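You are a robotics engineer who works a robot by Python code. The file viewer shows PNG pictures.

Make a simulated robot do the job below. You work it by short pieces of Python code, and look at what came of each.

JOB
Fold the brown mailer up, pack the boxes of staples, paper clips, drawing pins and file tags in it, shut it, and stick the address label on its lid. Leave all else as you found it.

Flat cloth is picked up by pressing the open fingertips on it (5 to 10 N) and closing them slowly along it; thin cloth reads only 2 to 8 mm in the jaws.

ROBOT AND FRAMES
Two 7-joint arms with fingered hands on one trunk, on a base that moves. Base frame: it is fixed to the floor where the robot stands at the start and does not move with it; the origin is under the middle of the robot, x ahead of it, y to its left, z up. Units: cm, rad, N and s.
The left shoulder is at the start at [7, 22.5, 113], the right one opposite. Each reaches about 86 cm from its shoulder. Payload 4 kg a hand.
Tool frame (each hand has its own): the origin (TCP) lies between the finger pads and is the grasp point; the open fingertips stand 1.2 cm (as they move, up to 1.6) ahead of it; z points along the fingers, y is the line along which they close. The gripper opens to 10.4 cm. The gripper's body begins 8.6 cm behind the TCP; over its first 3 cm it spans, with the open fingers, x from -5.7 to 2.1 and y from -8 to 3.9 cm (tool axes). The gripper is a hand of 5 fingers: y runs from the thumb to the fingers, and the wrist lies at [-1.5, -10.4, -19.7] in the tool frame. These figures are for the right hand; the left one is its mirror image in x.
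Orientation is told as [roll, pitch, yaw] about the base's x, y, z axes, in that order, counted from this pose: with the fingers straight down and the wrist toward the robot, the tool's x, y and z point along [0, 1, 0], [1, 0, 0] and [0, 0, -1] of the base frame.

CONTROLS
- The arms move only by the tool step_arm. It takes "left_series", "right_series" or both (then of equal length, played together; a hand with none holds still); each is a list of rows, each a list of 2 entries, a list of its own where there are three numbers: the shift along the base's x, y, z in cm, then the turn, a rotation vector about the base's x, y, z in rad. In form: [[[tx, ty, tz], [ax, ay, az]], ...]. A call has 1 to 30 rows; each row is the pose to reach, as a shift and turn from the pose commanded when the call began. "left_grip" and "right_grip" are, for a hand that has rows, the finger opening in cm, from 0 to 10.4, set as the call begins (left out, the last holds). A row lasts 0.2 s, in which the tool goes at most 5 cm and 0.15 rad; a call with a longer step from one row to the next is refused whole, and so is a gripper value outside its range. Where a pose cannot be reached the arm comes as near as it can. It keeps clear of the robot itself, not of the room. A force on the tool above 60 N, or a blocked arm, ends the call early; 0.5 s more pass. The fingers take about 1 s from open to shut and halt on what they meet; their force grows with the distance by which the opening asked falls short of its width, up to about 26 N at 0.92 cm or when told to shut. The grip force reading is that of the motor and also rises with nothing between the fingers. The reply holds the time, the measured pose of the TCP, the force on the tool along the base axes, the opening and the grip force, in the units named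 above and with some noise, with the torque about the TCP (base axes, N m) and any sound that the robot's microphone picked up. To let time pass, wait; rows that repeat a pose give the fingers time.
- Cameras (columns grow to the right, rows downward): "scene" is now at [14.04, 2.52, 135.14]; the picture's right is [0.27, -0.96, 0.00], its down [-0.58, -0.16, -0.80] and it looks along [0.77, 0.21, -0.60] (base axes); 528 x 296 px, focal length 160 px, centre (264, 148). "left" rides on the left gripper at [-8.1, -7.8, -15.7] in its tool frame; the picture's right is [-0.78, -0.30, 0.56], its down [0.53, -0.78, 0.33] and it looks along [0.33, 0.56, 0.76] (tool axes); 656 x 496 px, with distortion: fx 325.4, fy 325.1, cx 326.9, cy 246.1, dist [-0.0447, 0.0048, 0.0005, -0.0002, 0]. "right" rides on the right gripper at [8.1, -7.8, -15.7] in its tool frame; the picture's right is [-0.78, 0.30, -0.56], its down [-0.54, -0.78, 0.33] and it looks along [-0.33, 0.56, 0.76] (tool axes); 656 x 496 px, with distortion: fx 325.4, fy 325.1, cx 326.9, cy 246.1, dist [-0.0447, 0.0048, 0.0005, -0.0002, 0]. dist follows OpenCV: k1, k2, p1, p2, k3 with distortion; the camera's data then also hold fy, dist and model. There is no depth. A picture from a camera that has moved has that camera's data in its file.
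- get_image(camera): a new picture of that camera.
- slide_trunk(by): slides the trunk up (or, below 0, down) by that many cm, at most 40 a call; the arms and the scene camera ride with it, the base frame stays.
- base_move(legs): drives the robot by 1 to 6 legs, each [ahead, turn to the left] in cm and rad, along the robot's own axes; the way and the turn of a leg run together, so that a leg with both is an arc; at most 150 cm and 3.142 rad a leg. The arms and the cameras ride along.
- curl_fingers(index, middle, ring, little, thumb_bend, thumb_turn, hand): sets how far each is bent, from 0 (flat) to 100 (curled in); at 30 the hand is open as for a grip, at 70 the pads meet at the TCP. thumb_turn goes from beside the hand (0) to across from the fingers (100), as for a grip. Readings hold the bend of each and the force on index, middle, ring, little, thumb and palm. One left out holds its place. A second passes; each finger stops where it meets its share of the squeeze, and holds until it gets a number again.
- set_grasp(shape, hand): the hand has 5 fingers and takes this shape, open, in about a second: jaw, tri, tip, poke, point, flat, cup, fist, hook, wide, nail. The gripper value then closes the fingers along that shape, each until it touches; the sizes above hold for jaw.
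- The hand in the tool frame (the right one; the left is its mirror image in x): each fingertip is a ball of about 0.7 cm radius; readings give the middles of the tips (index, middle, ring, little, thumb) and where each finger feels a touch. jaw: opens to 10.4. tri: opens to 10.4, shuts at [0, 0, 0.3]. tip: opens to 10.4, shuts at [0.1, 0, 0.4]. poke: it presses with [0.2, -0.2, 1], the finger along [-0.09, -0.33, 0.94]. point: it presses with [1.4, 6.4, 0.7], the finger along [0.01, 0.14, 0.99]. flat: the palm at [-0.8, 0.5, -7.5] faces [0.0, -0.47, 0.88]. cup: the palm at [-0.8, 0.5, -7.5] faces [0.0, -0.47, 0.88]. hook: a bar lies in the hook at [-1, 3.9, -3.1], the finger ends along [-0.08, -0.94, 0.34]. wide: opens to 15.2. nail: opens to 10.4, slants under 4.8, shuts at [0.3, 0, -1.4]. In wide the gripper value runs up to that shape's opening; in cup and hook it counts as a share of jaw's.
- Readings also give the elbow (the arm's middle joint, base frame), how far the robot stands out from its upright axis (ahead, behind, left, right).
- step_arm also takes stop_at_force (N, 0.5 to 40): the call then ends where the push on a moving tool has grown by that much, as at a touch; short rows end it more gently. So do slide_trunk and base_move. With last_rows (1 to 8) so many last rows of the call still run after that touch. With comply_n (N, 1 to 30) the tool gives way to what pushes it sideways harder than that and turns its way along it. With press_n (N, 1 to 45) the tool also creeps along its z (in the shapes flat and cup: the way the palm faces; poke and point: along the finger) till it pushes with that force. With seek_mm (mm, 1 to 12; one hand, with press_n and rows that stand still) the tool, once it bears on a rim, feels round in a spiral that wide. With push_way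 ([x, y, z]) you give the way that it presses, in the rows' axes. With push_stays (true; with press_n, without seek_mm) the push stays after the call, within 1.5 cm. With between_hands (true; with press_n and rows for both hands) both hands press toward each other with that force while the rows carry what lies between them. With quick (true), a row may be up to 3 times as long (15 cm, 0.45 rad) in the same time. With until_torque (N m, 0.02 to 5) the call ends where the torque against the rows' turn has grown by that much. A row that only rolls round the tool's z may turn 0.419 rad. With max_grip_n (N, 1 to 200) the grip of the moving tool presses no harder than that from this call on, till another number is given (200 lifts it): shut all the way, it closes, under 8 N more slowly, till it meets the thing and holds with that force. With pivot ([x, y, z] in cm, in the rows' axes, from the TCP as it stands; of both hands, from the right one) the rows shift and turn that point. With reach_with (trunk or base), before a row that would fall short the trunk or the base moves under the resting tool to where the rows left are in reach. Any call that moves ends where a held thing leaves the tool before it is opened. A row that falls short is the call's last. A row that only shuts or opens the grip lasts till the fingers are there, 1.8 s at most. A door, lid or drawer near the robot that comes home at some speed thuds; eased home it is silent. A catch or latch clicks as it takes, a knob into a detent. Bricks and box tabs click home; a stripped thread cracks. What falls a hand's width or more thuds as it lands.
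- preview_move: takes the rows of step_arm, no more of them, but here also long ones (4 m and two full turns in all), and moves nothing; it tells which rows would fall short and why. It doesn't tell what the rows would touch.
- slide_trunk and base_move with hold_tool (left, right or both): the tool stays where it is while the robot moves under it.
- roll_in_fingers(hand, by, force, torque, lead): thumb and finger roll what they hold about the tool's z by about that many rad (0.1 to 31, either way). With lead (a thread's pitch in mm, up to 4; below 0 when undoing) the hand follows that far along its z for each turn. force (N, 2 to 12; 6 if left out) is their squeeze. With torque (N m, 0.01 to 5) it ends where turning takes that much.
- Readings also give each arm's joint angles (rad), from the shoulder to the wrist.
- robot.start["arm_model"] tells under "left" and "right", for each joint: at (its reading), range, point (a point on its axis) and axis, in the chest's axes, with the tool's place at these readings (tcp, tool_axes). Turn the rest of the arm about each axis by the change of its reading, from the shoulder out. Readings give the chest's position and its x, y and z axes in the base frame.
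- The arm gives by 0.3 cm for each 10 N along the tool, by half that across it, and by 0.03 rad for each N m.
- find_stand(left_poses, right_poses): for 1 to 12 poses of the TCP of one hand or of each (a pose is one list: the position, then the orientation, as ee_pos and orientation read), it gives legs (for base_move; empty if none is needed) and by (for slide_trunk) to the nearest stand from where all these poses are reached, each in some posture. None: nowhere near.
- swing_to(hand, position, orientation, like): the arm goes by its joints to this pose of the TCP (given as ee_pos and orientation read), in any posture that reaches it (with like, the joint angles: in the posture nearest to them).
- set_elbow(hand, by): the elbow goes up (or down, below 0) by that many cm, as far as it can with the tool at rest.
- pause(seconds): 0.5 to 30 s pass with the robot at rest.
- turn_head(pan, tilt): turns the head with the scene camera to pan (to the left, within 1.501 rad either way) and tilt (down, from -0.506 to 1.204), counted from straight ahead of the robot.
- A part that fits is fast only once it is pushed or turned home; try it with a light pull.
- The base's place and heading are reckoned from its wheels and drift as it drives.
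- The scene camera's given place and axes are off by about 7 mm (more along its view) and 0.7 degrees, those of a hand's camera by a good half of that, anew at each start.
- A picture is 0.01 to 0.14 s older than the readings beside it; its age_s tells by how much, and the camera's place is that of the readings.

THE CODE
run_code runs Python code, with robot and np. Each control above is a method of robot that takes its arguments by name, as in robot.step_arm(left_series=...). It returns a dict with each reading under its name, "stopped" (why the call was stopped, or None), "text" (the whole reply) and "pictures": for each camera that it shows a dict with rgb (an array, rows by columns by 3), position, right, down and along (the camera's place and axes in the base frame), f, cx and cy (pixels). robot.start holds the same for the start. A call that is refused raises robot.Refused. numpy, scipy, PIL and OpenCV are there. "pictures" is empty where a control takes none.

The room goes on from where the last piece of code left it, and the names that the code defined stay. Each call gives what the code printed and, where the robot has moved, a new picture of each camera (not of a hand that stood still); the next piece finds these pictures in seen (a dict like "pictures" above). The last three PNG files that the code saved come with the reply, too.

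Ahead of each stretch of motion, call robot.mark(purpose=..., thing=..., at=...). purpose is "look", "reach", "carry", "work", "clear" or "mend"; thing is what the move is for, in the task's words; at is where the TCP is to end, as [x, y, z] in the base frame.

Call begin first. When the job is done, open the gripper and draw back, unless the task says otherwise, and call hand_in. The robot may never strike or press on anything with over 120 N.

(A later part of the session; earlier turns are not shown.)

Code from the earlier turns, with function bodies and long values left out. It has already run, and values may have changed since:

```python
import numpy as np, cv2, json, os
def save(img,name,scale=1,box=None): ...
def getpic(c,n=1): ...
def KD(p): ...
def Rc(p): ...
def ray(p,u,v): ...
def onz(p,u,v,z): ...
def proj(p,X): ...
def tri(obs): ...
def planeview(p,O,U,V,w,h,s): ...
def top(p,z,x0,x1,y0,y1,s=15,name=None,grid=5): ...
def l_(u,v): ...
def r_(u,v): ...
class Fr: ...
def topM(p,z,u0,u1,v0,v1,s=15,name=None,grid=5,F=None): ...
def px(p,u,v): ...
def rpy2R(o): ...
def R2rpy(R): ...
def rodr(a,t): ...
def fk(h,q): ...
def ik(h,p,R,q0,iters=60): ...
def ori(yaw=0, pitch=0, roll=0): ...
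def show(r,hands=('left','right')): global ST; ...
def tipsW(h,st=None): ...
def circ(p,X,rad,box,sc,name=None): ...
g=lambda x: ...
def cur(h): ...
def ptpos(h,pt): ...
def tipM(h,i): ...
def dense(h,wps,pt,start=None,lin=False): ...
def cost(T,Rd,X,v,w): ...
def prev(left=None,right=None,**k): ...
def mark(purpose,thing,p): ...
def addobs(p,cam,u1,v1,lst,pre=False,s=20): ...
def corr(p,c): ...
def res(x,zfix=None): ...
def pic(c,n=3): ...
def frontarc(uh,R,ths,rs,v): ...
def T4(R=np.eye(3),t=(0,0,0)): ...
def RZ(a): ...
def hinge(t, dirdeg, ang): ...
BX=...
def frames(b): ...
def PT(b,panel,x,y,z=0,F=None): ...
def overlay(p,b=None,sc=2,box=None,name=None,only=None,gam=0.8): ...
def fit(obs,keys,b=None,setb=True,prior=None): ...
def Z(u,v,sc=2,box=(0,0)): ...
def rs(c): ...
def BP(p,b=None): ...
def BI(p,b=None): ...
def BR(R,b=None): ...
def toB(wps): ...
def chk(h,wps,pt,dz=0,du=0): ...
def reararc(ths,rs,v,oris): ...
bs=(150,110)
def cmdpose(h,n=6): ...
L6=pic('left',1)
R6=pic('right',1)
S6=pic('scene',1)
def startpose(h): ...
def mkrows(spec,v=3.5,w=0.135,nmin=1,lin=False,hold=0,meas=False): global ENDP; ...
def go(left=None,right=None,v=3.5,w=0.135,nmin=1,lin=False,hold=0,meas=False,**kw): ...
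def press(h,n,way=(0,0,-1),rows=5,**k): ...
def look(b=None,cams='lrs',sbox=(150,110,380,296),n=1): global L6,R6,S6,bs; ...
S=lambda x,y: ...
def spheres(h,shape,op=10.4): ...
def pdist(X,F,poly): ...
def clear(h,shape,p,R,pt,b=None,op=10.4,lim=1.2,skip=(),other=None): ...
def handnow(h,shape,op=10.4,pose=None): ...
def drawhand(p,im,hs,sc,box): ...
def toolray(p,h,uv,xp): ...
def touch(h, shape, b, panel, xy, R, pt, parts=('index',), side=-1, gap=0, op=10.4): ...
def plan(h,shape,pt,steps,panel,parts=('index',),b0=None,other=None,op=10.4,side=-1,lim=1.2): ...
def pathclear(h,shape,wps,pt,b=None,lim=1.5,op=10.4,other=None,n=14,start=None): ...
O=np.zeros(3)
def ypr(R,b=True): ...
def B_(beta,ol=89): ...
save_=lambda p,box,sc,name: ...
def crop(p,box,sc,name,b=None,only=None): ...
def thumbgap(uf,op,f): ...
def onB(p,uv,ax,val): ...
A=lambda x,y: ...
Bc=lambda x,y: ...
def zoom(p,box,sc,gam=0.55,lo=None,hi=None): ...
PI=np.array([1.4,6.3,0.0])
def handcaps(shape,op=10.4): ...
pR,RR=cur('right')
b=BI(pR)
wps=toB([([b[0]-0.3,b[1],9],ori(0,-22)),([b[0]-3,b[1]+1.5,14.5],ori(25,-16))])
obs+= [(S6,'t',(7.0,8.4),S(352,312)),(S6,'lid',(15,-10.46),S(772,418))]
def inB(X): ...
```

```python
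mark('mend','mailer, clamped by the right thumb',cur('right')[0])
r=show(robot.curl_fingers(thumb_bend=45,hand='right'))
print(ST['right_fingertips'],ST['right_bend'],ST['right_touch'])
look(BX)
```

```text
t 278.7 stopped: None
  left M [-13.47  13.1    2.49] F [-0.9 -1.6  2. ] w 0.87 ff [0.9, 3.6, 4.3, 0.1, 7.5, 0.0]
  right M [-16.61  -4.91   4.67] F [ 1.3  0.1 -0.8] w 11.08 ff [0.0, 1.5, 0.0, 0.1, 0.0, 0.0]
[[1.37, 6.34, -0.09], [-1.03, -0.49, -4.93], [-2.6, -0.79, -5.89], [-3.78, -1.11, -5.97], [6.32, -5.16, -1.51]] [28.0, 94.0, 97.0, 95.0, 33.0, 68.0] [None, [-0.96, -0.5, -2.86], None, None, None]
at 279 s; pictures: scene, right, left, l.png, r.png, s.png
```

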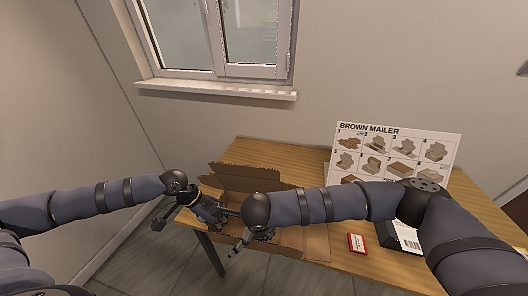

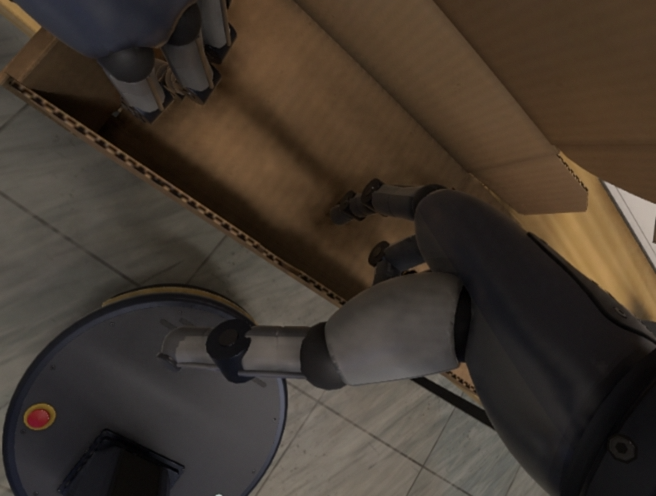

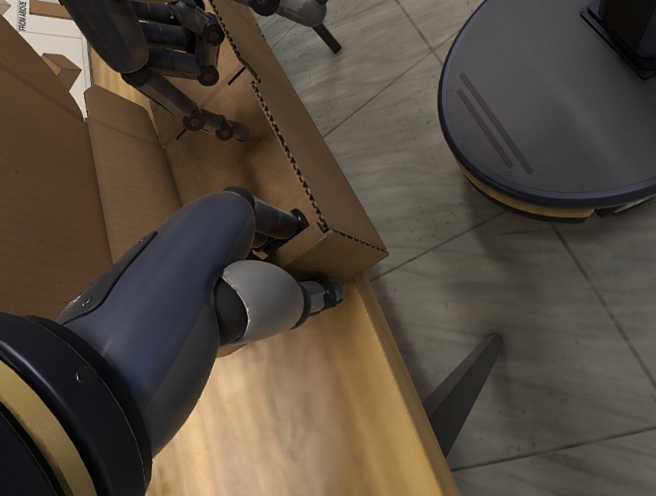

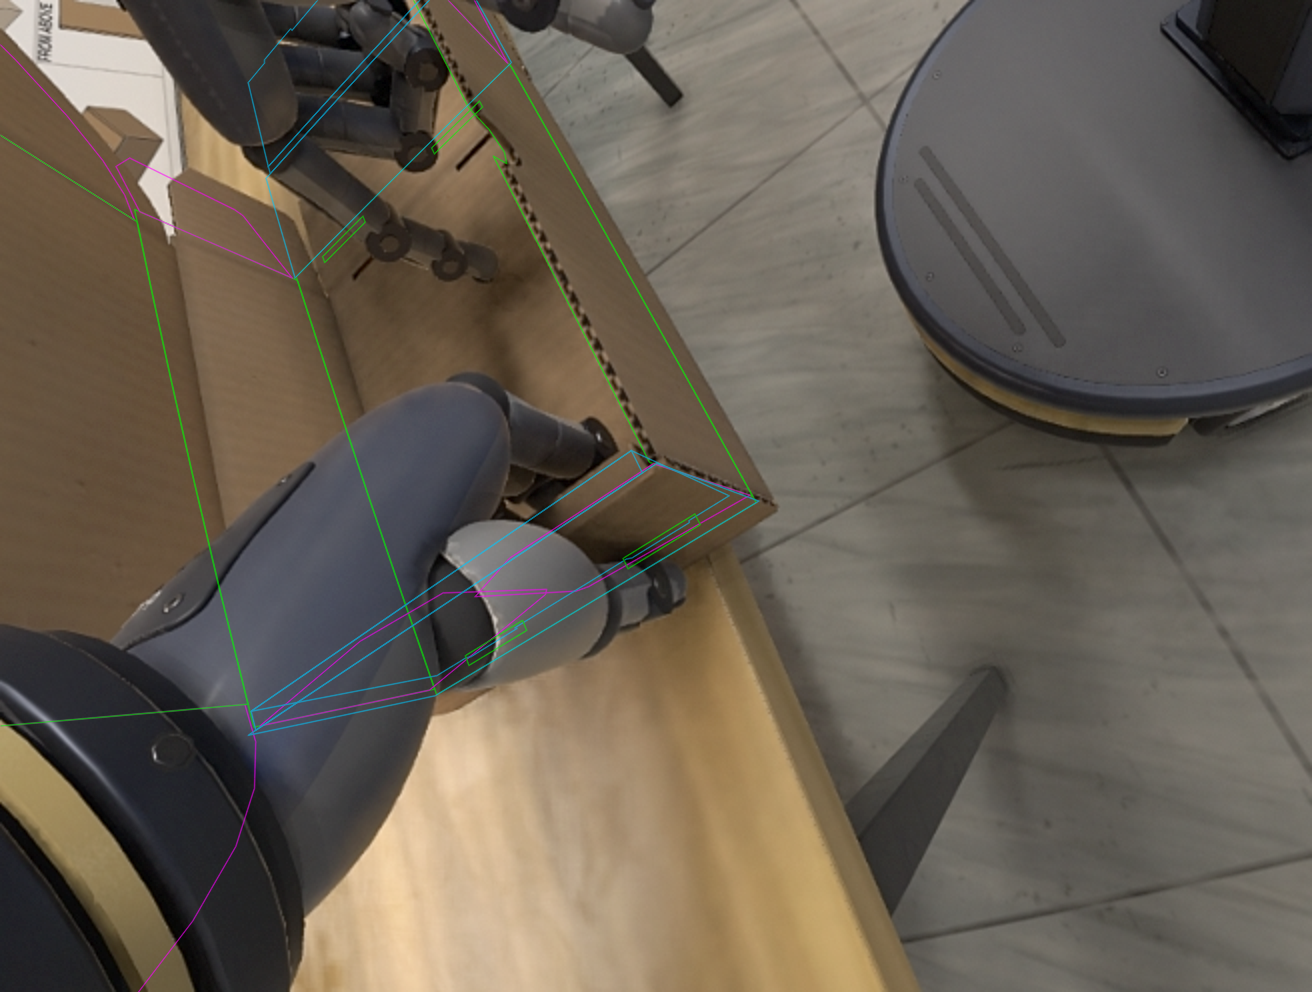

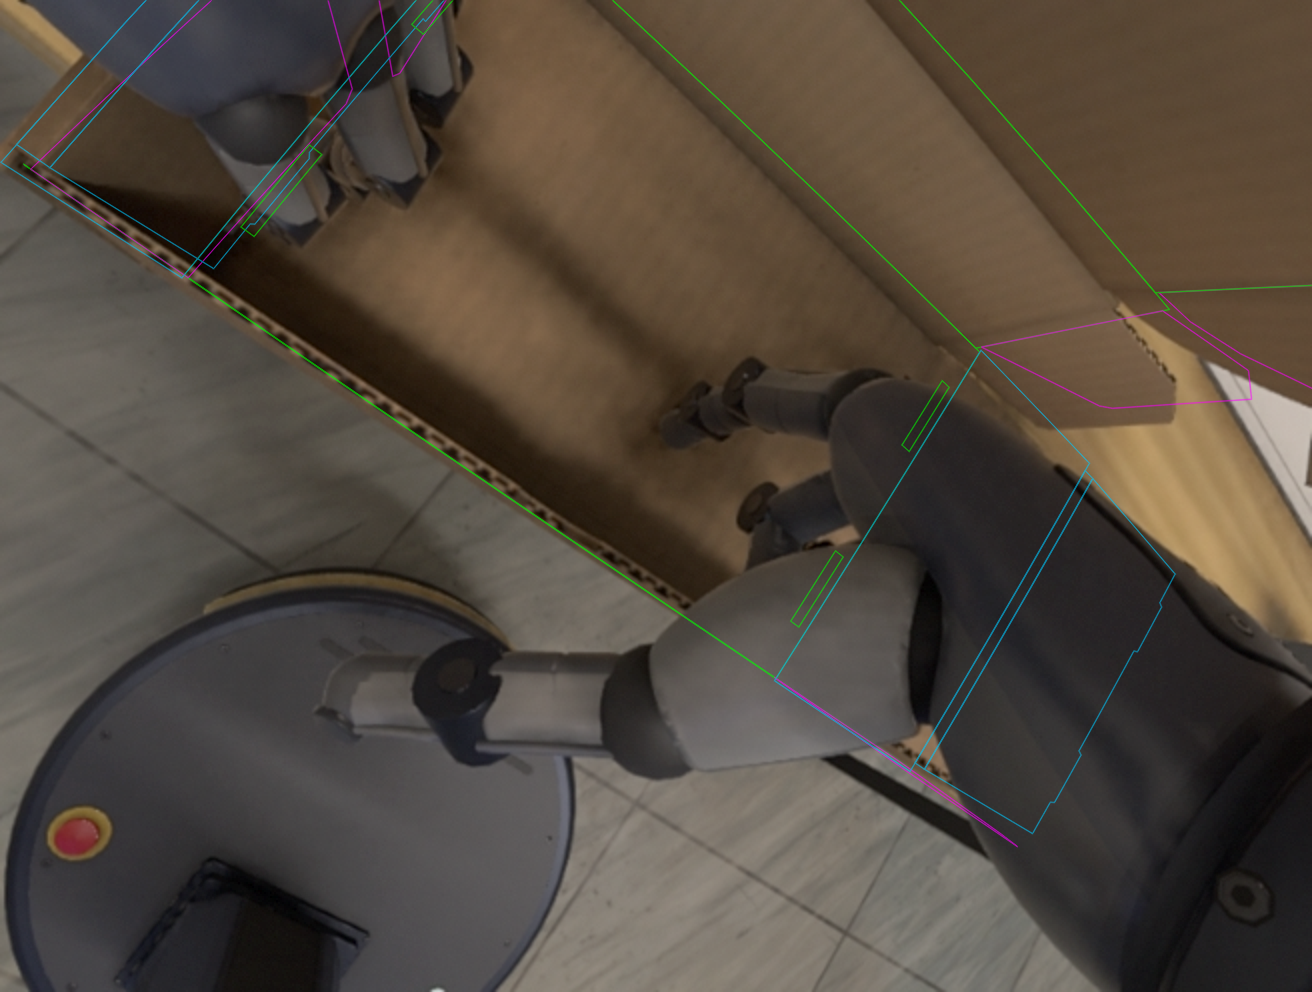

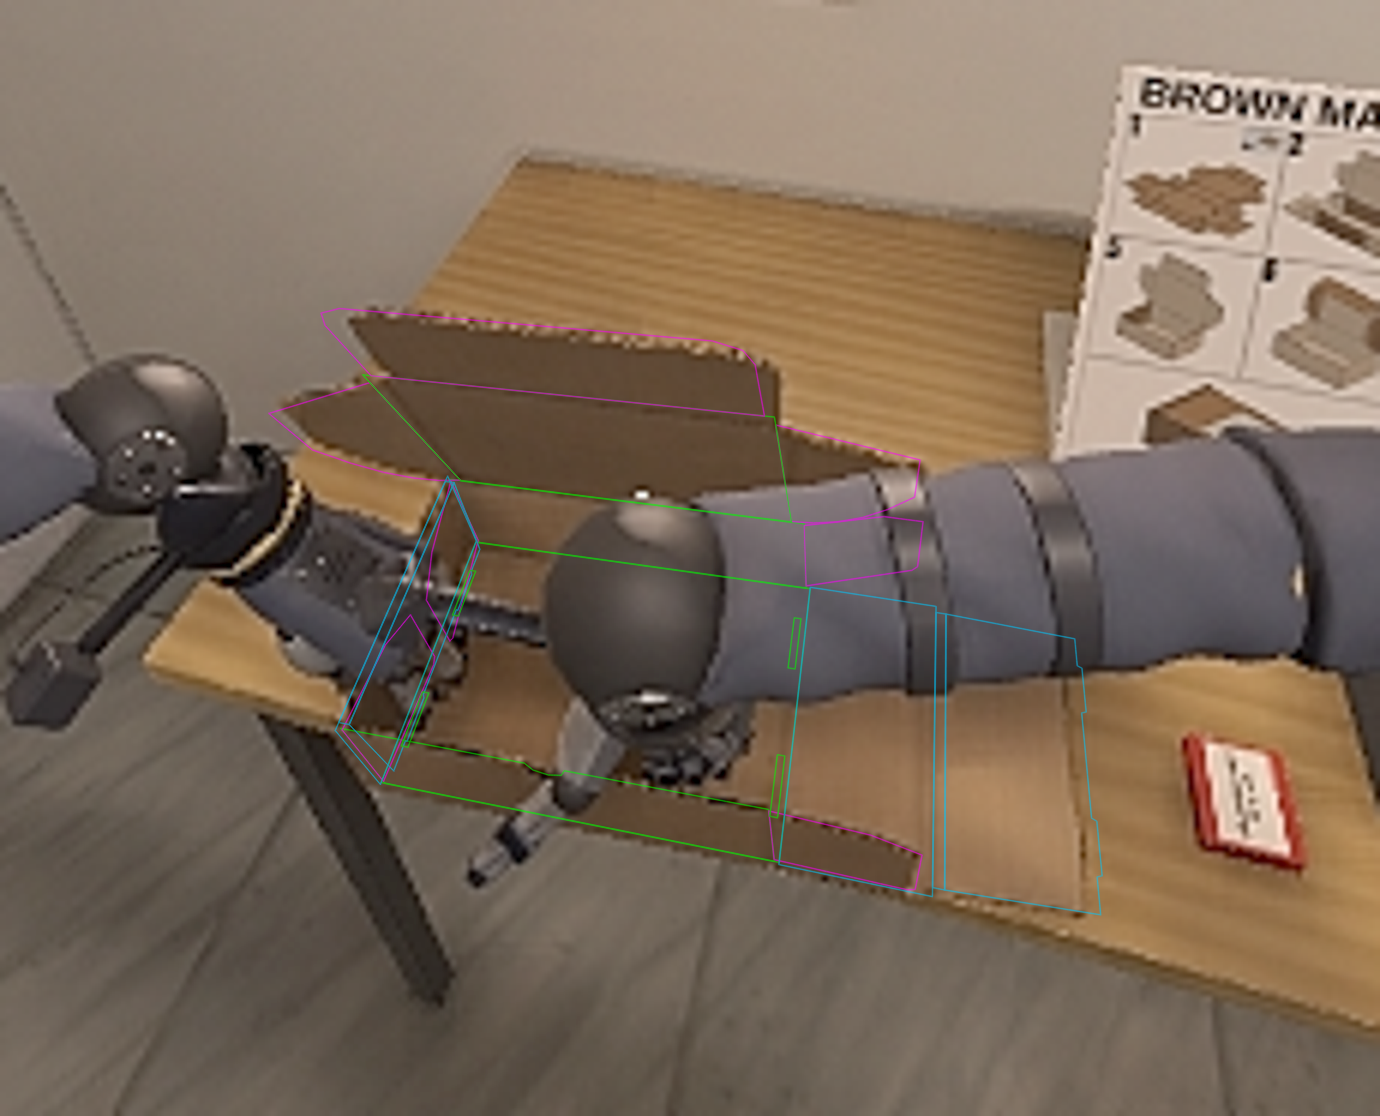

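```python
obs=[(L6,'ol',(0,7.75),Z(777,509)),(L6,'ol',(7.8,7.75),Z(662,457)),
(L6,'f',[(7.65,-11.2),(7.65,11.2)],Z(630,418)),(L6,'f',[(7.65,-11.2),(7.65,11.2)],Z(520,195)),
(L6,'base',[(7.55,-11.2),(7.55,11.2)],Z(360,410)),(L6,'base',(7.55,-11.3),Z(327,294)),
(L6,'r',[(7.65,-11.2),(7.65,11.2)],Z(220,520)),(L6,'r',(7.65,-11.2),Z(174,238)),
(L6,'base',(5.6,-10.89),Z(354,277)),(L6,'base',(-2.46,-10.89),Z(458,168)),
(R6,'base',[(7.55,-11.2),(7.55,11.2)],Z(610,10)),(R6,'base',(7.55,-11.3),Z(942,347)),
(R6,'r',[(7.65,-11.2),(7.65,11.2)],Z(850,8)),(R6,'r',(7.65,-11.2),Z(1116,305)),
(R6,'f',(7.65,-11.2),Z(22,162)),(R6,'f',[(7.65,-11.2),(7.65,11.2)],Z(500,482)),(R6,'f',[(7.65,-11.2),(7.65,11.2)],Z(925,755)),
(R6,'err',(7.15,5.95),Z(1174,380)),
(S6,'ir',(7.5,-7.03),S(1080,912)),(S6,'efr',(7.15,-5.95),S(915,855)),(S6,'t',(7.0,8.4),S(372,315)),(S6,'lid',(15,-10.46),S(780,425))]
fit(obs,['u','v','yaw','z','tp','tr','f','r','ol','err','efr','lid'])
for h in('left','right'):
    print(h,inB(cur(h)[0]).round(2),ypr(cur(h)[1]),[inB(ptpos(h,t)).round(1).tolist() for t in ST[h+'_fingertips']]);print([None if t is None else inB(ptpos(h,t)).round(1).tolist() for t in ST[h+'_touch']])
for c in[(-7.65,11.45),(7.65,11.45),(7.65,-11.45),(-7.65,-11.45)]: print(c,PT(BX,'base',*c).round(2))
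print(ptpos('right',PI))
```

```text
{'u': -8.3, 'v': 0.38, 'yaw': 4.78, 'z': 0.3, 'tp': -4.9, 'tr': -0.36, 'f': 92.18, 'r': 89.89, 'ol': 90.68, 'err': -19.54, 'efr': -0.86, 'lid': 13.37} res [1.6 0.4 1.3 2.4 0.8 3.3 2.3 1.6 2.7 3.9 5.7 3.9 5.  2.3 0.7 0.1 2.6 6.5 1.1 0.1 1.  1.9]
left [-3.89 13.09  2.61] [-88.6 -12.4   4.5] [[-4.7, 10.2, 1.3], [-2.6, 10.3, 1.1], [-0.9, 10.3, 1.7], [0.4, 10.2, 3.1], [-4.1, 12.3, 2.3]]
[[-4.6, 10.8, 1.2], [-2.5, 10.8, 1.2], [-0.8, 10.9, 1.7], None, [-4.1, 11.8, 2.4]]
right [-8.31 -4.61  5.07] [  1.4 -23.8  -0. ] [[-2.7, -3.1, 2.1], [-6.3, -5.6, 9.6], [-6.1, -7.2, 10.6], [-6.3, -8.4, 10.8], [-12.3, 1.6, 8.9]]
[None, [-7.4, -5.6, 7.8], None, None, None]
(-7.65, 11.45) [-16.85  11.15  -0.42]
(7.65, 11.45) [-1.65 12.42  0.88]
(7.65, -11.45) [  0.24 -10.4    1.03]
(-7.65, -11.45) [-14.95 -11.67  -0.28]
[-11.032  -2.896   2.125]
at 279 s; pictures: none, as the robot has not moved
```

```python
pR,RR=cur('right')
tgt=BP([0.2,-2.8,1.2])
mark('mend','floor of the mailer',tgt-RR@PI)
r=go(right=([(BP([-0.3,-2.8,2.0]),RR),(tgt,RR)],PI),meas=True,v=1.5)
if not r['stopped']:
    r=press('right',13,rows=6)
    print(BI(ptpos('right',ST['right_fingertips'][0])),ST['right_touch'])
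    if not r['stopped']:
        show(robot.curl_fingers(index=51,middle=51,ring=51,little=50,hand='left'))
        print([BI(ptpos('left',t)).round(1).tolist() for t in ST['left_fingertips']],ST['left_bend'])
BX.update(z=0.09,tp=0,tr=0)
look(BX,'lr')
```

```text
t 280.0 stopped: None
  left M [-13.41  13.19   2.48] F [0.1 0.6 0.5] w 0.87 ff [2.2, 2.9, 1.8, 0.1, 7.2, 0.0]
  right M [-13.52  -4.41   3.84] F [-0.2 -0.3  0.6] w 10.44 ff [0.1, 0.0, 0.0, 0.0, 0.0, 0.0]
  > right joints allow a turn about the tool's z of: [1.222, -2.967]
t 281.7 stopped: None
  left M [-13.45  13.19   2.5 ] F [1.7 1.4 0.2] w 0.88 ff [2.2, 2.7, 1.9, 0.0, 7.3, 0.0]
  right M [-13.32  -4.31   3.23] F [-1.5 -0.6 11.1] w 9.92 ff [11.8, 0.0, 0.0, 0.0, 0.1, 0.0]
  > right joints allow a turn about the tool's z of: [1.222, -2.967]
[ 0.315 -2.794  0.86 ] [[1.01, 6.92, 0.43], None, None, None, None]
t 283.0 stopped: None
  left M [-13.54  13.4    2.5 ] F [ 0.1  4.  -0.4] w 0.88 ff [1.4, 0.1, 1.8, 0.0, 6.5, 0.0]
  right M [-13.32  -4.28   3.21] F [-1.3 -1.7 13.8] w 9.8 ff [13.5, 0.0, 0.0, 0.1, 0.0, 0.1]
[[-4.5, 10.2, 1.2], [-2.9, 10.4, 1.5], [-1.0, 10.7, 1.7], [0.2, 9.8, 3.2], [-4.2, 12.4, 2.3]] [50.0, 50.0, 52.0, 50.0, 72.0, 100.0]
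at 283 s; pictures: scene, right, l.png, r.png
```

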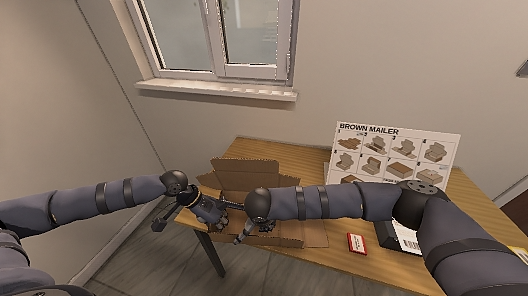

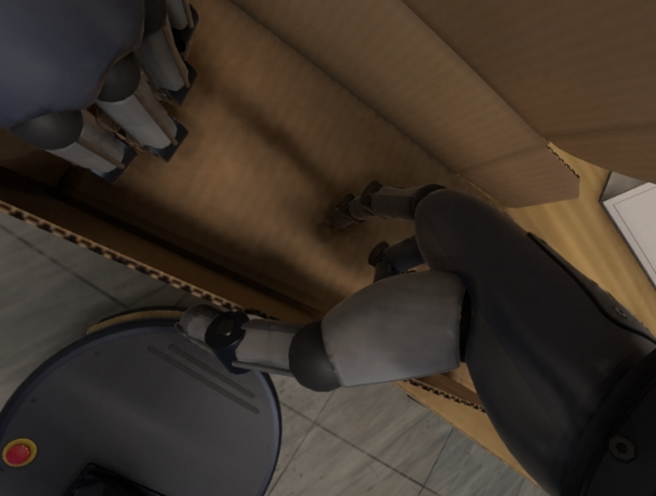

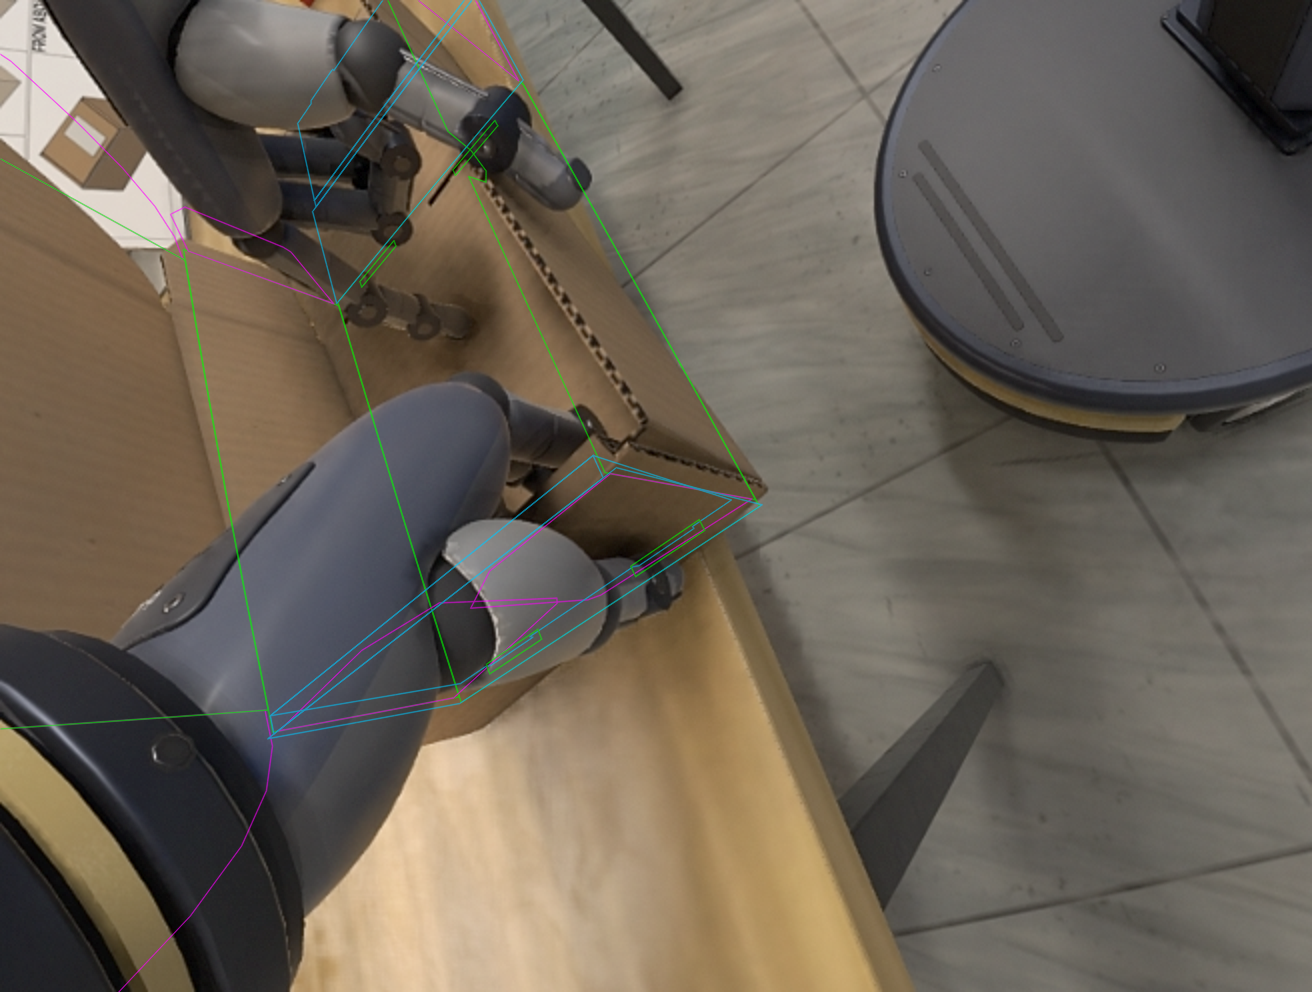

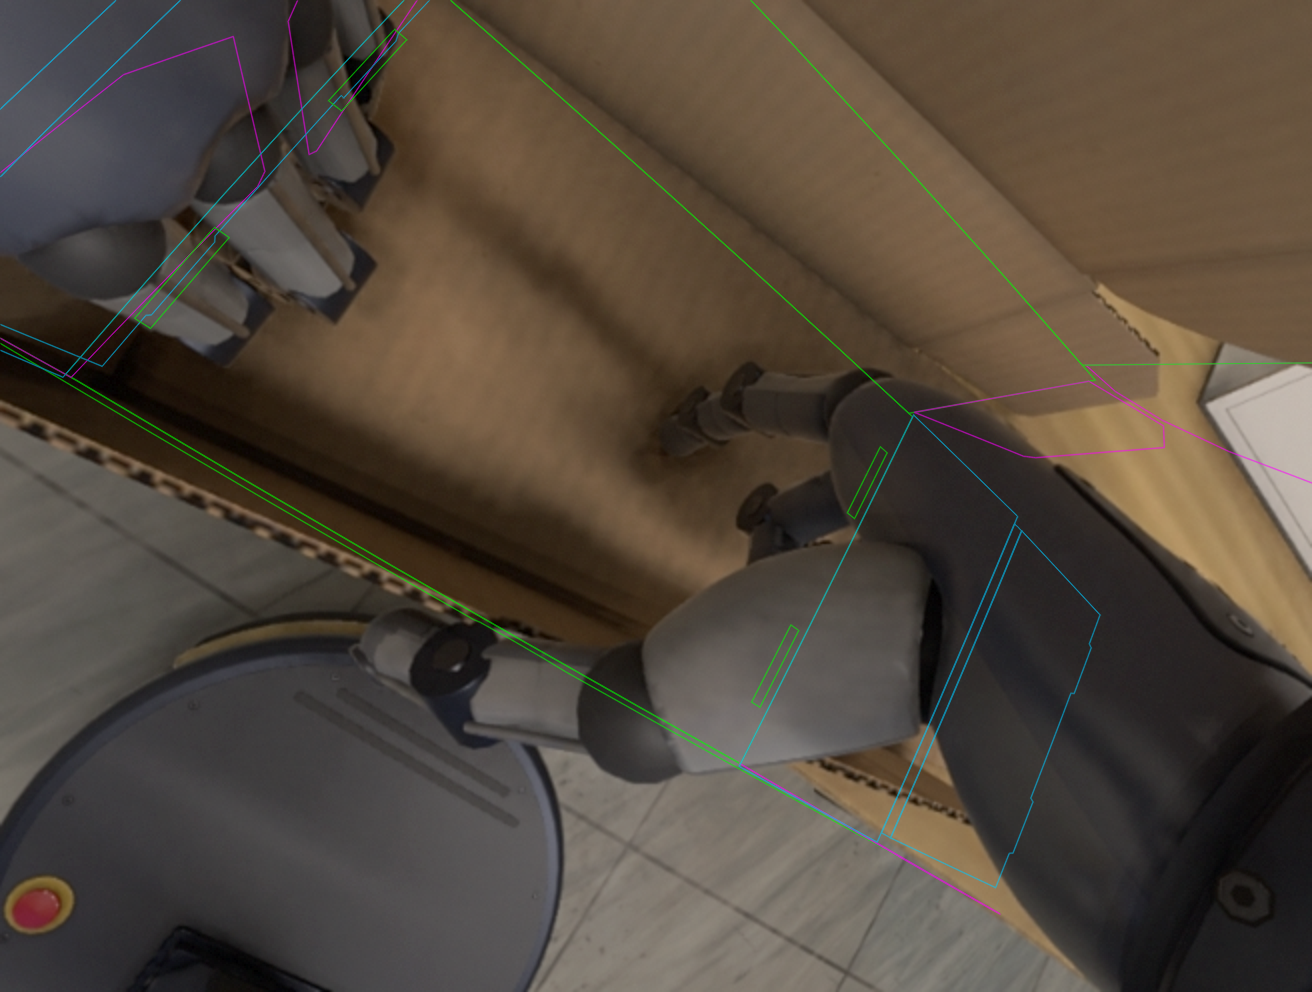

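```python
obs=[(L6,'ol',(0,7.75),Z(767,489)),(L6,'ol',(7.8,7.75),Z(634,442)),(L6,'ol',(0,-7.75),Z(480,730)),
(L6,'f',(7.65,-11.2),Z(645,422)),(L6,'f',[(7.65,-11.2),(7.65,11.2)],Z(492,200)),
(L6,'base',[(7.55,-11.2),(7.55,11.2)],Z(352,412)),(L6,'base',(7.55,-11.3),Z(310,320)),
(L6,'r',[(7.65,-11.2),(7.65,11.2)],Z(222,515)),(L6,'r',(7.65,-11.2),Z(168,303)),
(L6,'base',(-2.46,-10.89),Z(430,205)),
(R6,'base',[(7.55,-11.2),(7.55,11.2)],Z(475,8)),(R6,'base',(7.55,-11.3),Z(912,348)),
(R6,'r',[(7.65,-11.2),(7.65,11.2)],Z(812,8)),(R6,'r',(7.65,-11.2),Z(1095,288)),
(R6,'f',[(7.65,-11.2),(7.65,11.2)],Z(20,418)),(R6,'f',[(7.65,-11.2),(7.65,11.2)],Z(420,595)),(R6,'f',[(7.65,-11.2),(7.65,11.2)],Z(880,787)),
(R6,'err',(7.15,5.95),Z(1158,353))]
fit(obs,['u','v','yaw','f','r','ol','err'])
overlay(L6,name='l.png');overlay(S6,sc=6,box=bs,name='s.png')
for h in('left','right'):
    print(h,inB(cur(h)[0]).round(2),ypr(cur(h)[1]),[inB(ptpos(h,t)).round(1).tolist() for t in ST[h+'_fingertips']]);print([None if t is None else inB(ptpos(h,t)).round(1).tolist() for t in ST[h+'_touch']])
```

```text
{'u': -7.52, 'v': 0.92, 'yaw': 11.1, 'f': 86.54, 'r': 86.65, 'ol': 89.12, 'err': -20.52} res [ 1.9  5.4  2.3  6.5  2.7  0.4 14.4  3.9  3.   0.6  8.7  5.2  2.6  1.   2.8  1.7  1.5  1. ]
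left [-3.51 13.41  2.41] [-94.4 -12.8   4.5] [[-4.3, 10.3, 1.2], [-2.6, 10.3, 1.4], [-0.7, 10.4, 1.6], [0.4, 9.3, 3.1], [-3.7, 12.4, 2.2]]
[[-4.3, 10.9, 1.3], None, [-0.7, 10.9, 1.7], None, [-3.7, 11.9, 2.1]]
right [-6.7  -3.99  3.12] [ -4.9 -22.2   0.5] [[-0.9, -3.2, 0.8], [-5.4, -5.2, 7.9], [-5.4, -6.8, 8.9], [-5.8, -7.8, 9.0], [-9.4, 2.3, 5.8]]
[[-0.5, -3.6, 0.1], None, None, None, None]
at 283 s; pictures: l.png, s.png
```

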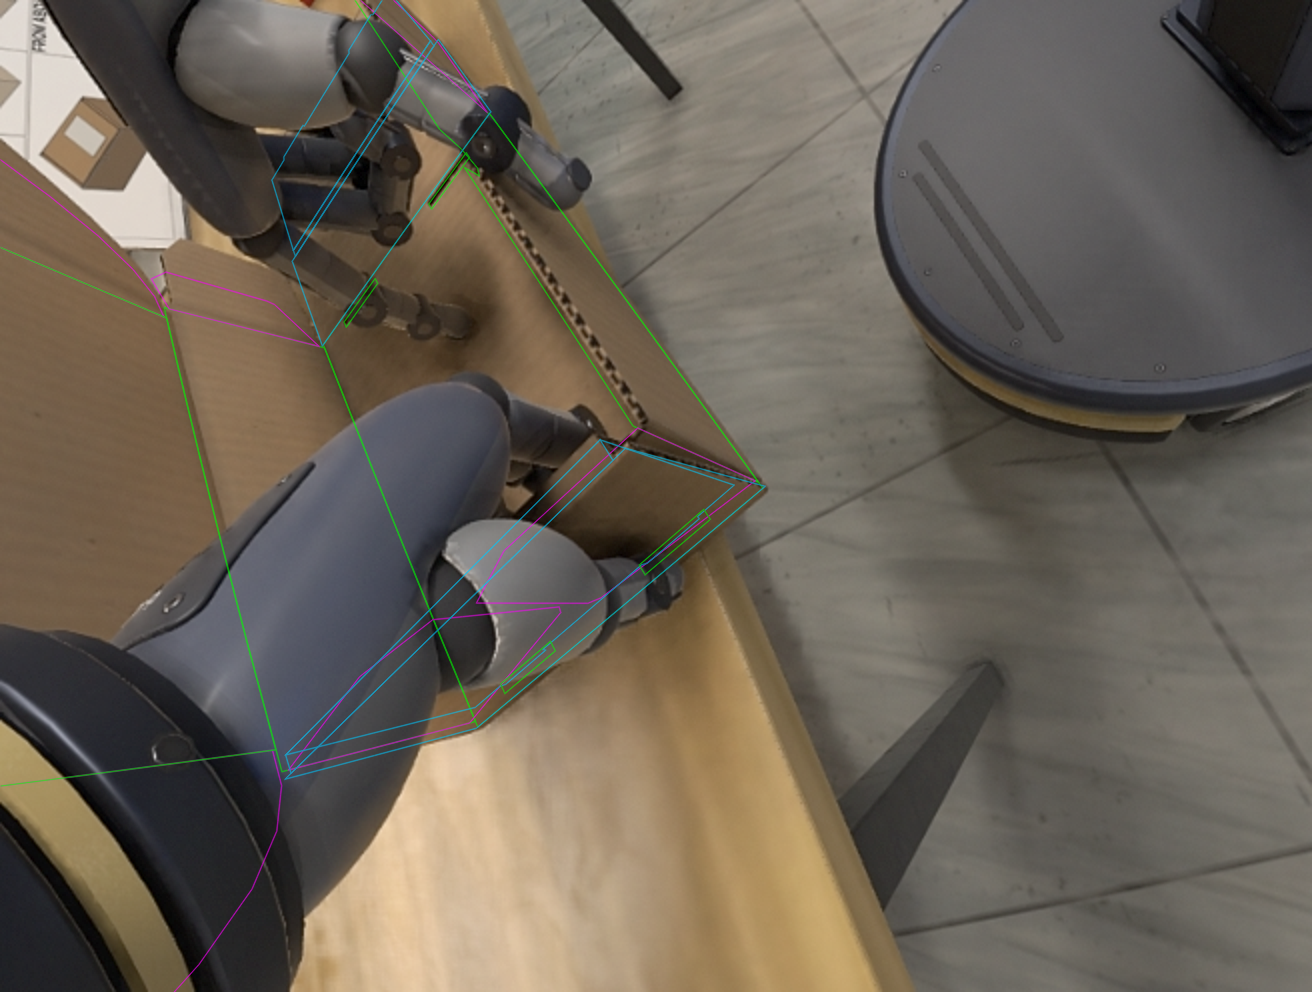

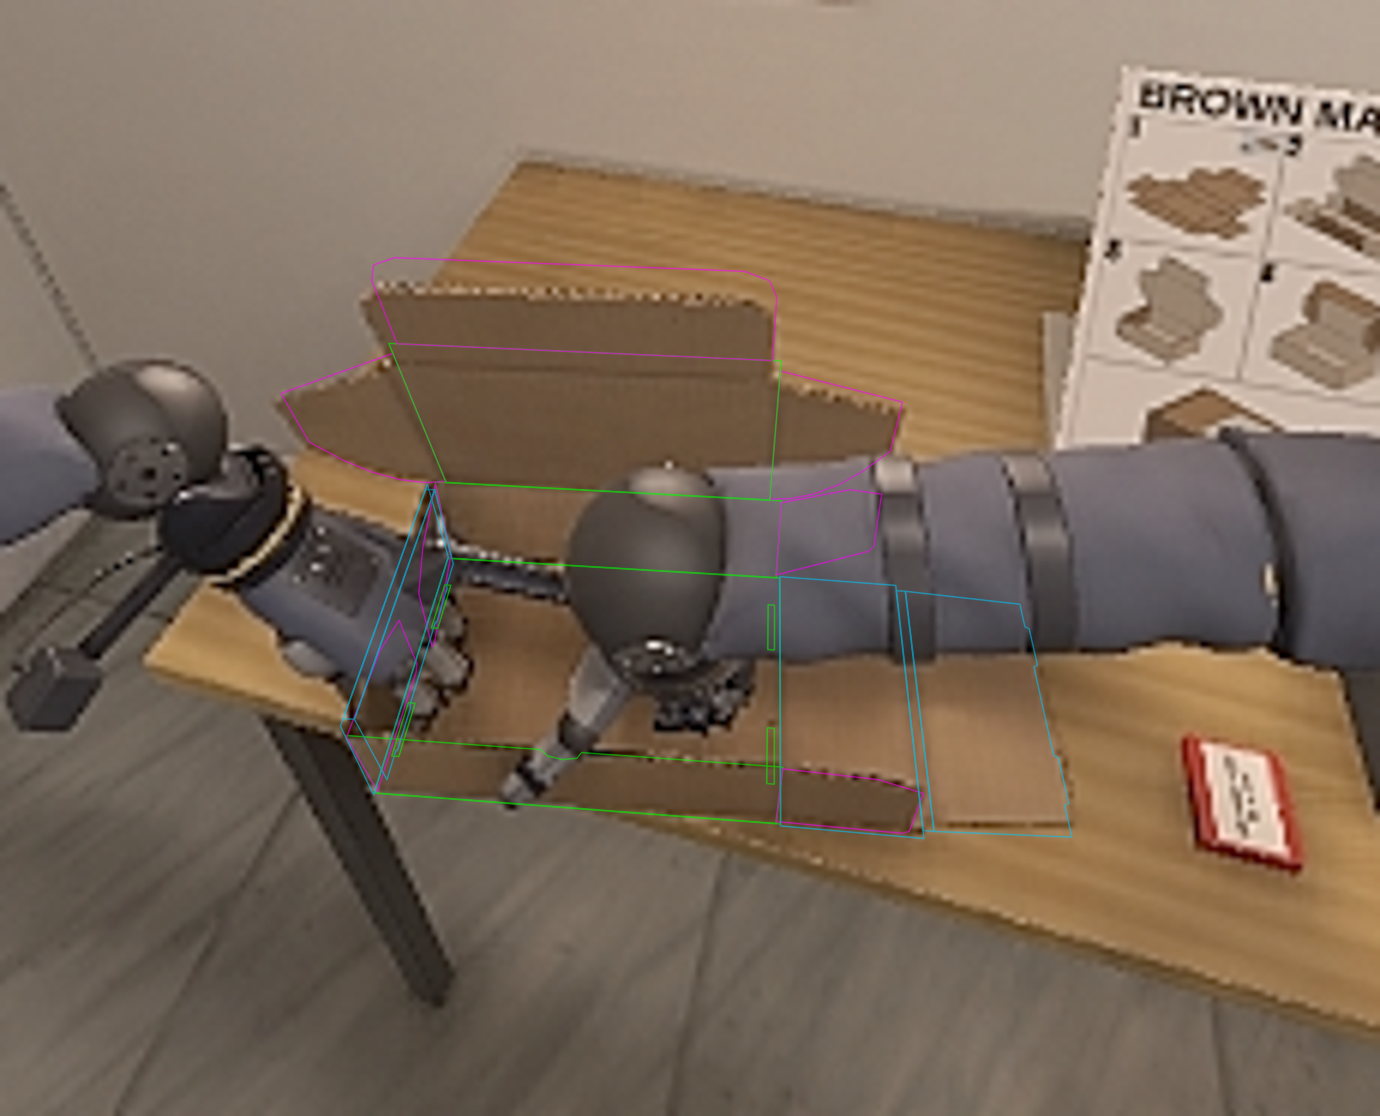

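```python
pl=BP([-0.2,13.0,2.55]);Rl=BR(ori(-90,-14,5))
mark('mend','left side wall of the mailer',pl)
r=show(robot.curl_fingers(thumb_bend=66,hand='left'))
print([BI(ptpos('left',t)).round(1).tolist() for t in ST['left_fingertips']],ST['left_bend'])
if not r['stopped']:
    r=go(left=([(pl,Rl)],O),v=1.2,meas=True)
    print([BI(ptpos('left',t)).round(1).tolist() for t in ST['left_fingertips']],ST['left_bend'])
look(BX,'lr')
```

```text
t 284.5 stopped: None
  left M [-13.51  13.16   2.69] F [ 0.6 -1.1  0.7] w 1.11 ff [2.0, 0.0, 0.0, 0.0, 0.5, 0.0]
  right M [-13.32  -4.32   3.22] F [-1.3 -1.7 13.6] w 9.81 ff [13.0, 0.0, 0.0, 0.0, 0.0, 0.1]
[[-4.5, 10.2, 1.5], [-2.7, 10.0, 1.7], [-0.7, 9.9, 2.0], [0.4, 9.1, 3.5], [-3.8, 12.6, 2.5]] [51.0, 51.0, 51.0, 50.0, 75.0, 100.0]
t 285.8 stopped: None
  left M [-10.27  13.69   2.45] F [-0.6 -1.1  0.1] w 1.07 ff [1.2, 0.6, 0.0, 0.0, 1.3, 0.1]
  right M [-13.33  -4.31   3.21] F [-1.4 -1.5 13.1] w 9.79 ff [12.8, 0.0, 0.0, 0.1, 0.0, 0.0]
  > left joints allow a turn about the tool's z of: [2.793, -2.094]
[[-0.7, 10.2, 1.3], [0.9, 10.3, 1.4], [2.8, 10.1, 1.7], [4.0, 9.3, 3.1], [-0.4, 12.6, 2.2]] [52.0, 52.0, 51.0, 50.0, 75.0, 100.0]
at 286 s; pictures: scene, left, l.png, r.png
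```

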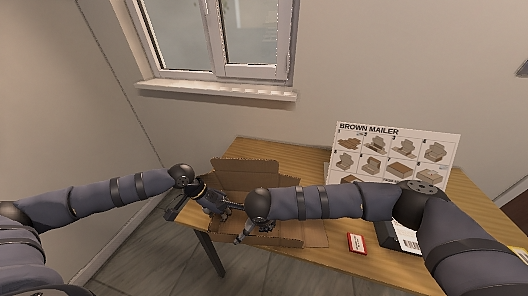

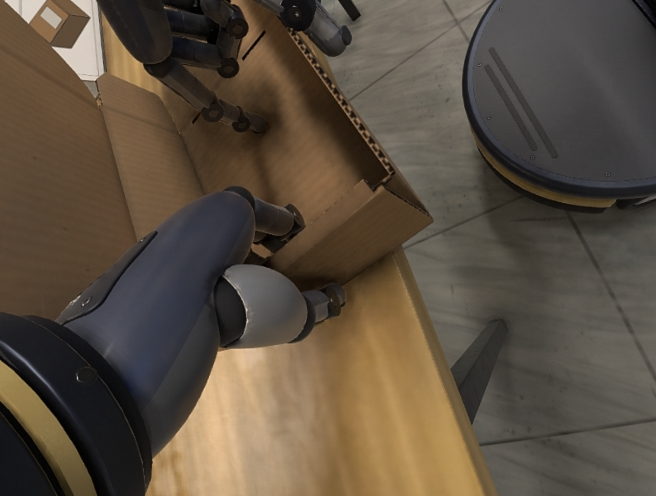

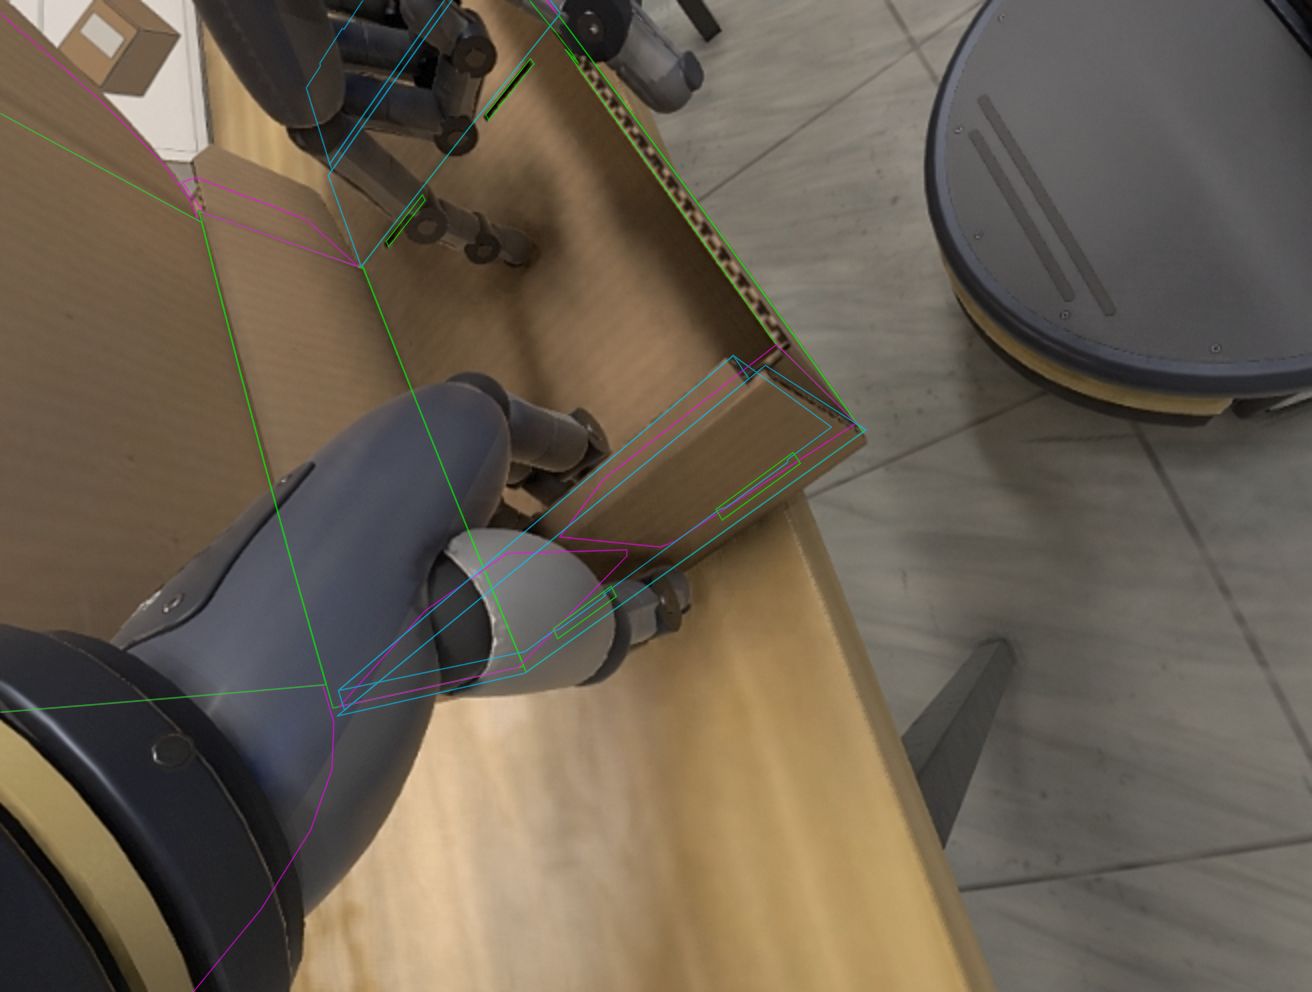

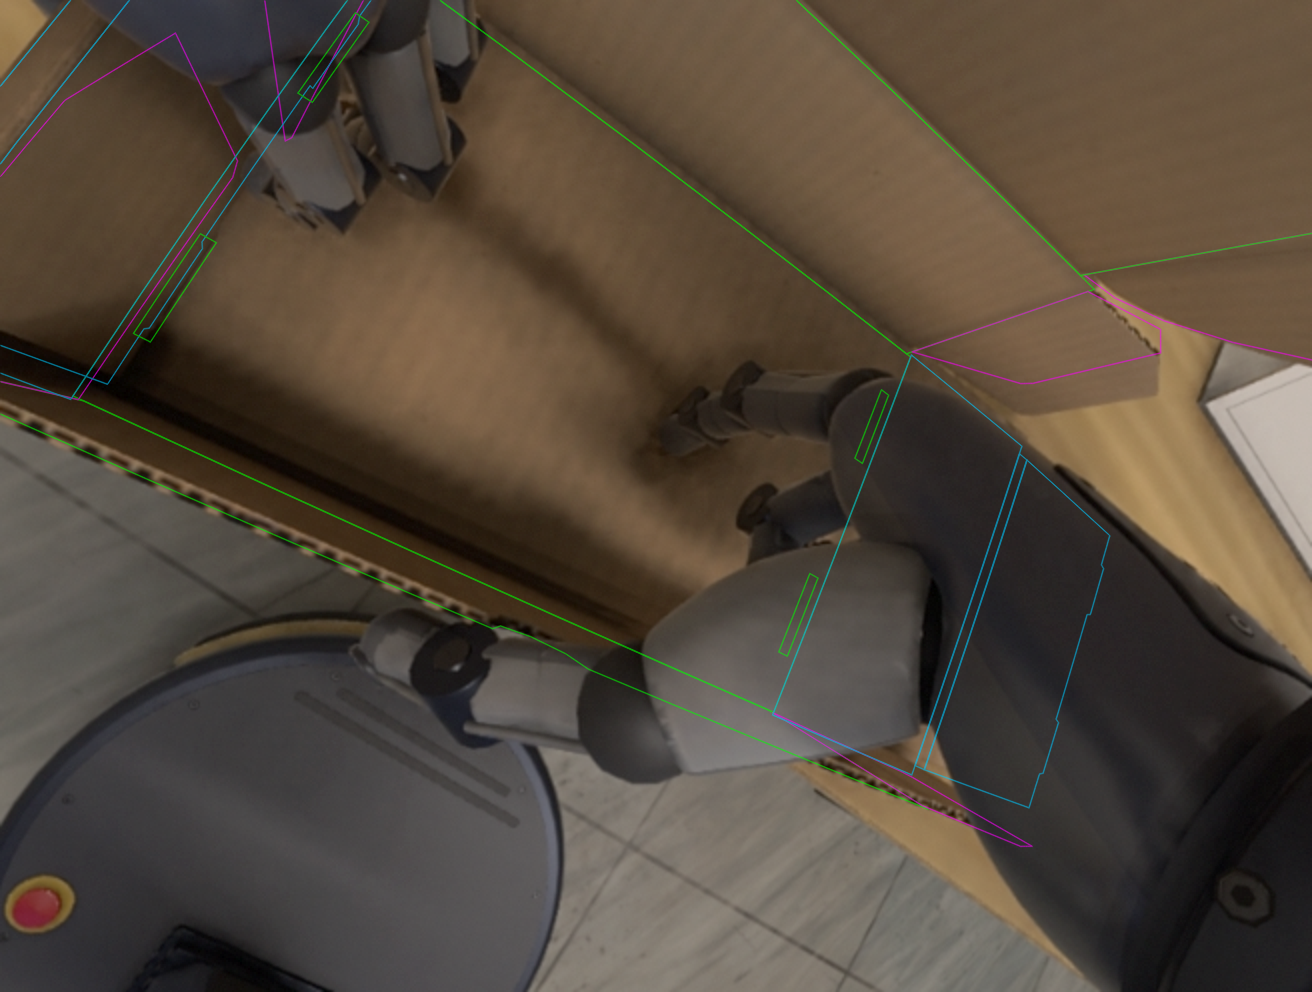

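```python
r=show(robot.curl_fingers(index=66,middle=66,ring=66,little=56,thumb_bend=76,hand='left'))
print([BI(ptpos('left',t)).round(1).tolist() for t in ST['left_fingertips']],ST['left_bend'],[None if t is None else BI(ptpos('left',t)).round(2).tolist() for t in ST['left_touch']])
pL,RL=cur('left');pLb=BI(pL);RLb=BR(np.eye(3)).T@RL
BN={**BX,'u':-9.3,'v':0.7,'yaw':-6.0}
pLn=BP(pLb,BN);RLn=BR(RLb,BN)
print(pLb,ypr(RL),pL,pLn);chk('left',[(pLn,RLn)],O)
oth=handnow('left','jaw',1.5,(pLn,RLn))
for o in[(55,-10,0),(65,-10,-5),(65,-15,0),(70,-12,-5)]:
    p=BP([-5.4,11.0,8.75],BN);R=BR(ori(*o),BN)
    print('    ',o,clear('right','point0',p,R,PI,BN,other=oth,lim=3.0,skip=('sl','il','ol','efl')),end=' ');chk('right',[(p,R)],PI)
```

```text
t 287.1 stopped: None
  left M [-10.25  13.43   2.49] F [ 1.2 -3.9  0.2] w 1.0 ff [1.7, 3.7, 3.6, 0.0, 4.9, 0.0]
  right M [-13.32  -4.3    3.21] F [-1.5 -0.1 12.4] w 9.76 ff [12.9, 0.0, 0.1, 0.0, 0.0, 0.1]
[[-1.1, 10.6, 1.3], [0.9, 10.6, 1.3], [2.5, 10.7, 2.1], [3.9, 9.7, 3.4], [-0.3, 12.6, 2.5]] [55.0, 55.0, 58.0, 56.0, 76.0, 100.0] [[-1.08, 11.08, 1.38], [0.93, 11.08, 1.35], [2.51, 11.02, 1.91], None, [-0.45, 11.93, 2.51]]
[-0.274 12.8    2.491] [-90.4 -13.8   5. ] [-10.25   13.427   2.491] [-8.234 13.458  2.491]
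['d40 m0.58']
     (55, -10, 0) {'index/hand': 1.2, 'index/f': 2.1, 'fist/hand': 2.1} ['d46 m0.19']
     (65, -10, -5) {'index/hand': 1.4, 'fist/hand': 1.7, 'index/f': 2.1} ['d46 m0.19']
     (65, -15, 0) {'index/hand': 0.9, 'fist/hand': 1.3, 'index/f': 2.1, 'palm/hand': 2.6, 'thumb/hand': 2.9} ['d48 m0.18']
     (70, -12, -5) {'index/hand': 1.3, 'fist/hand': 1.3, 'index/f': 2.1, 'palm/hand': 2.9, 'thumb/hand': 3.0} ['d47 m0.19']
at 287 s; pictures: scene
```

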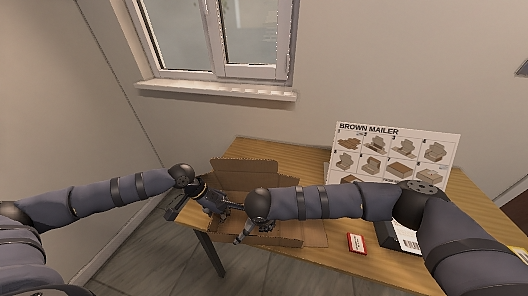

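```python
def boxway(h,B1,dz=0,n=4,start=None):
    p,R=start or startpose(h);pb=BI(p);Rb=BR(np.eye(3)).T@R;out=[]
    for s in np.linspace(0,1,n+1)[1:]:
        b={k:BX[k]+(B1[k]-BX[k])*s for k in('u','v','yaw')}
        out.append((BP(pb,b)+[0,0,dz*min(1,s*2.5)],BR(Rb,b)))
    return out
wl=boxway('left',BN);wr=boxway('right',BN,dz=0.25)
print(wl[-1][0],wr[-1][0]);chk('right',wr,O)
mark('carry','mailer',wl[-1][0])
r=go(left=(wl,O),right=(wr,O),v=1.2,w=0.05)
if not r['stopped']: BX.update({k:BN[k] for k in('u','v','yaw')})
look(BX)
```

```text
[-8.125 13.577  2.411] [-16.605  -2.581   2.933]
['d45 m0.38', 'd44 m0.36', 'd44 m0.33', 'd44 m0.31']
t 289.0 stopped: None
  left M [-8.05 13.51  2.39] F [-2.5  0.1  0.4] w 1.09 ff [0.8, 1.8, 3.1, 0.0, 5.3, 0.0]
  right M [-16.29  -2.57   3.37] F [ 3.3 -0.6  7.2] w 10.13 ff [6.4, 0.0, 4.1, 0.0, 0.0, 0.0]
  > left joints allow a turn about the tool's z of: [2.793, -2.443]
  > right joints allow a turn about the tool's z of: [1.047, -3.491]
at 289 s; pictures: scene, right, left, l.png, r.png, s.png
```

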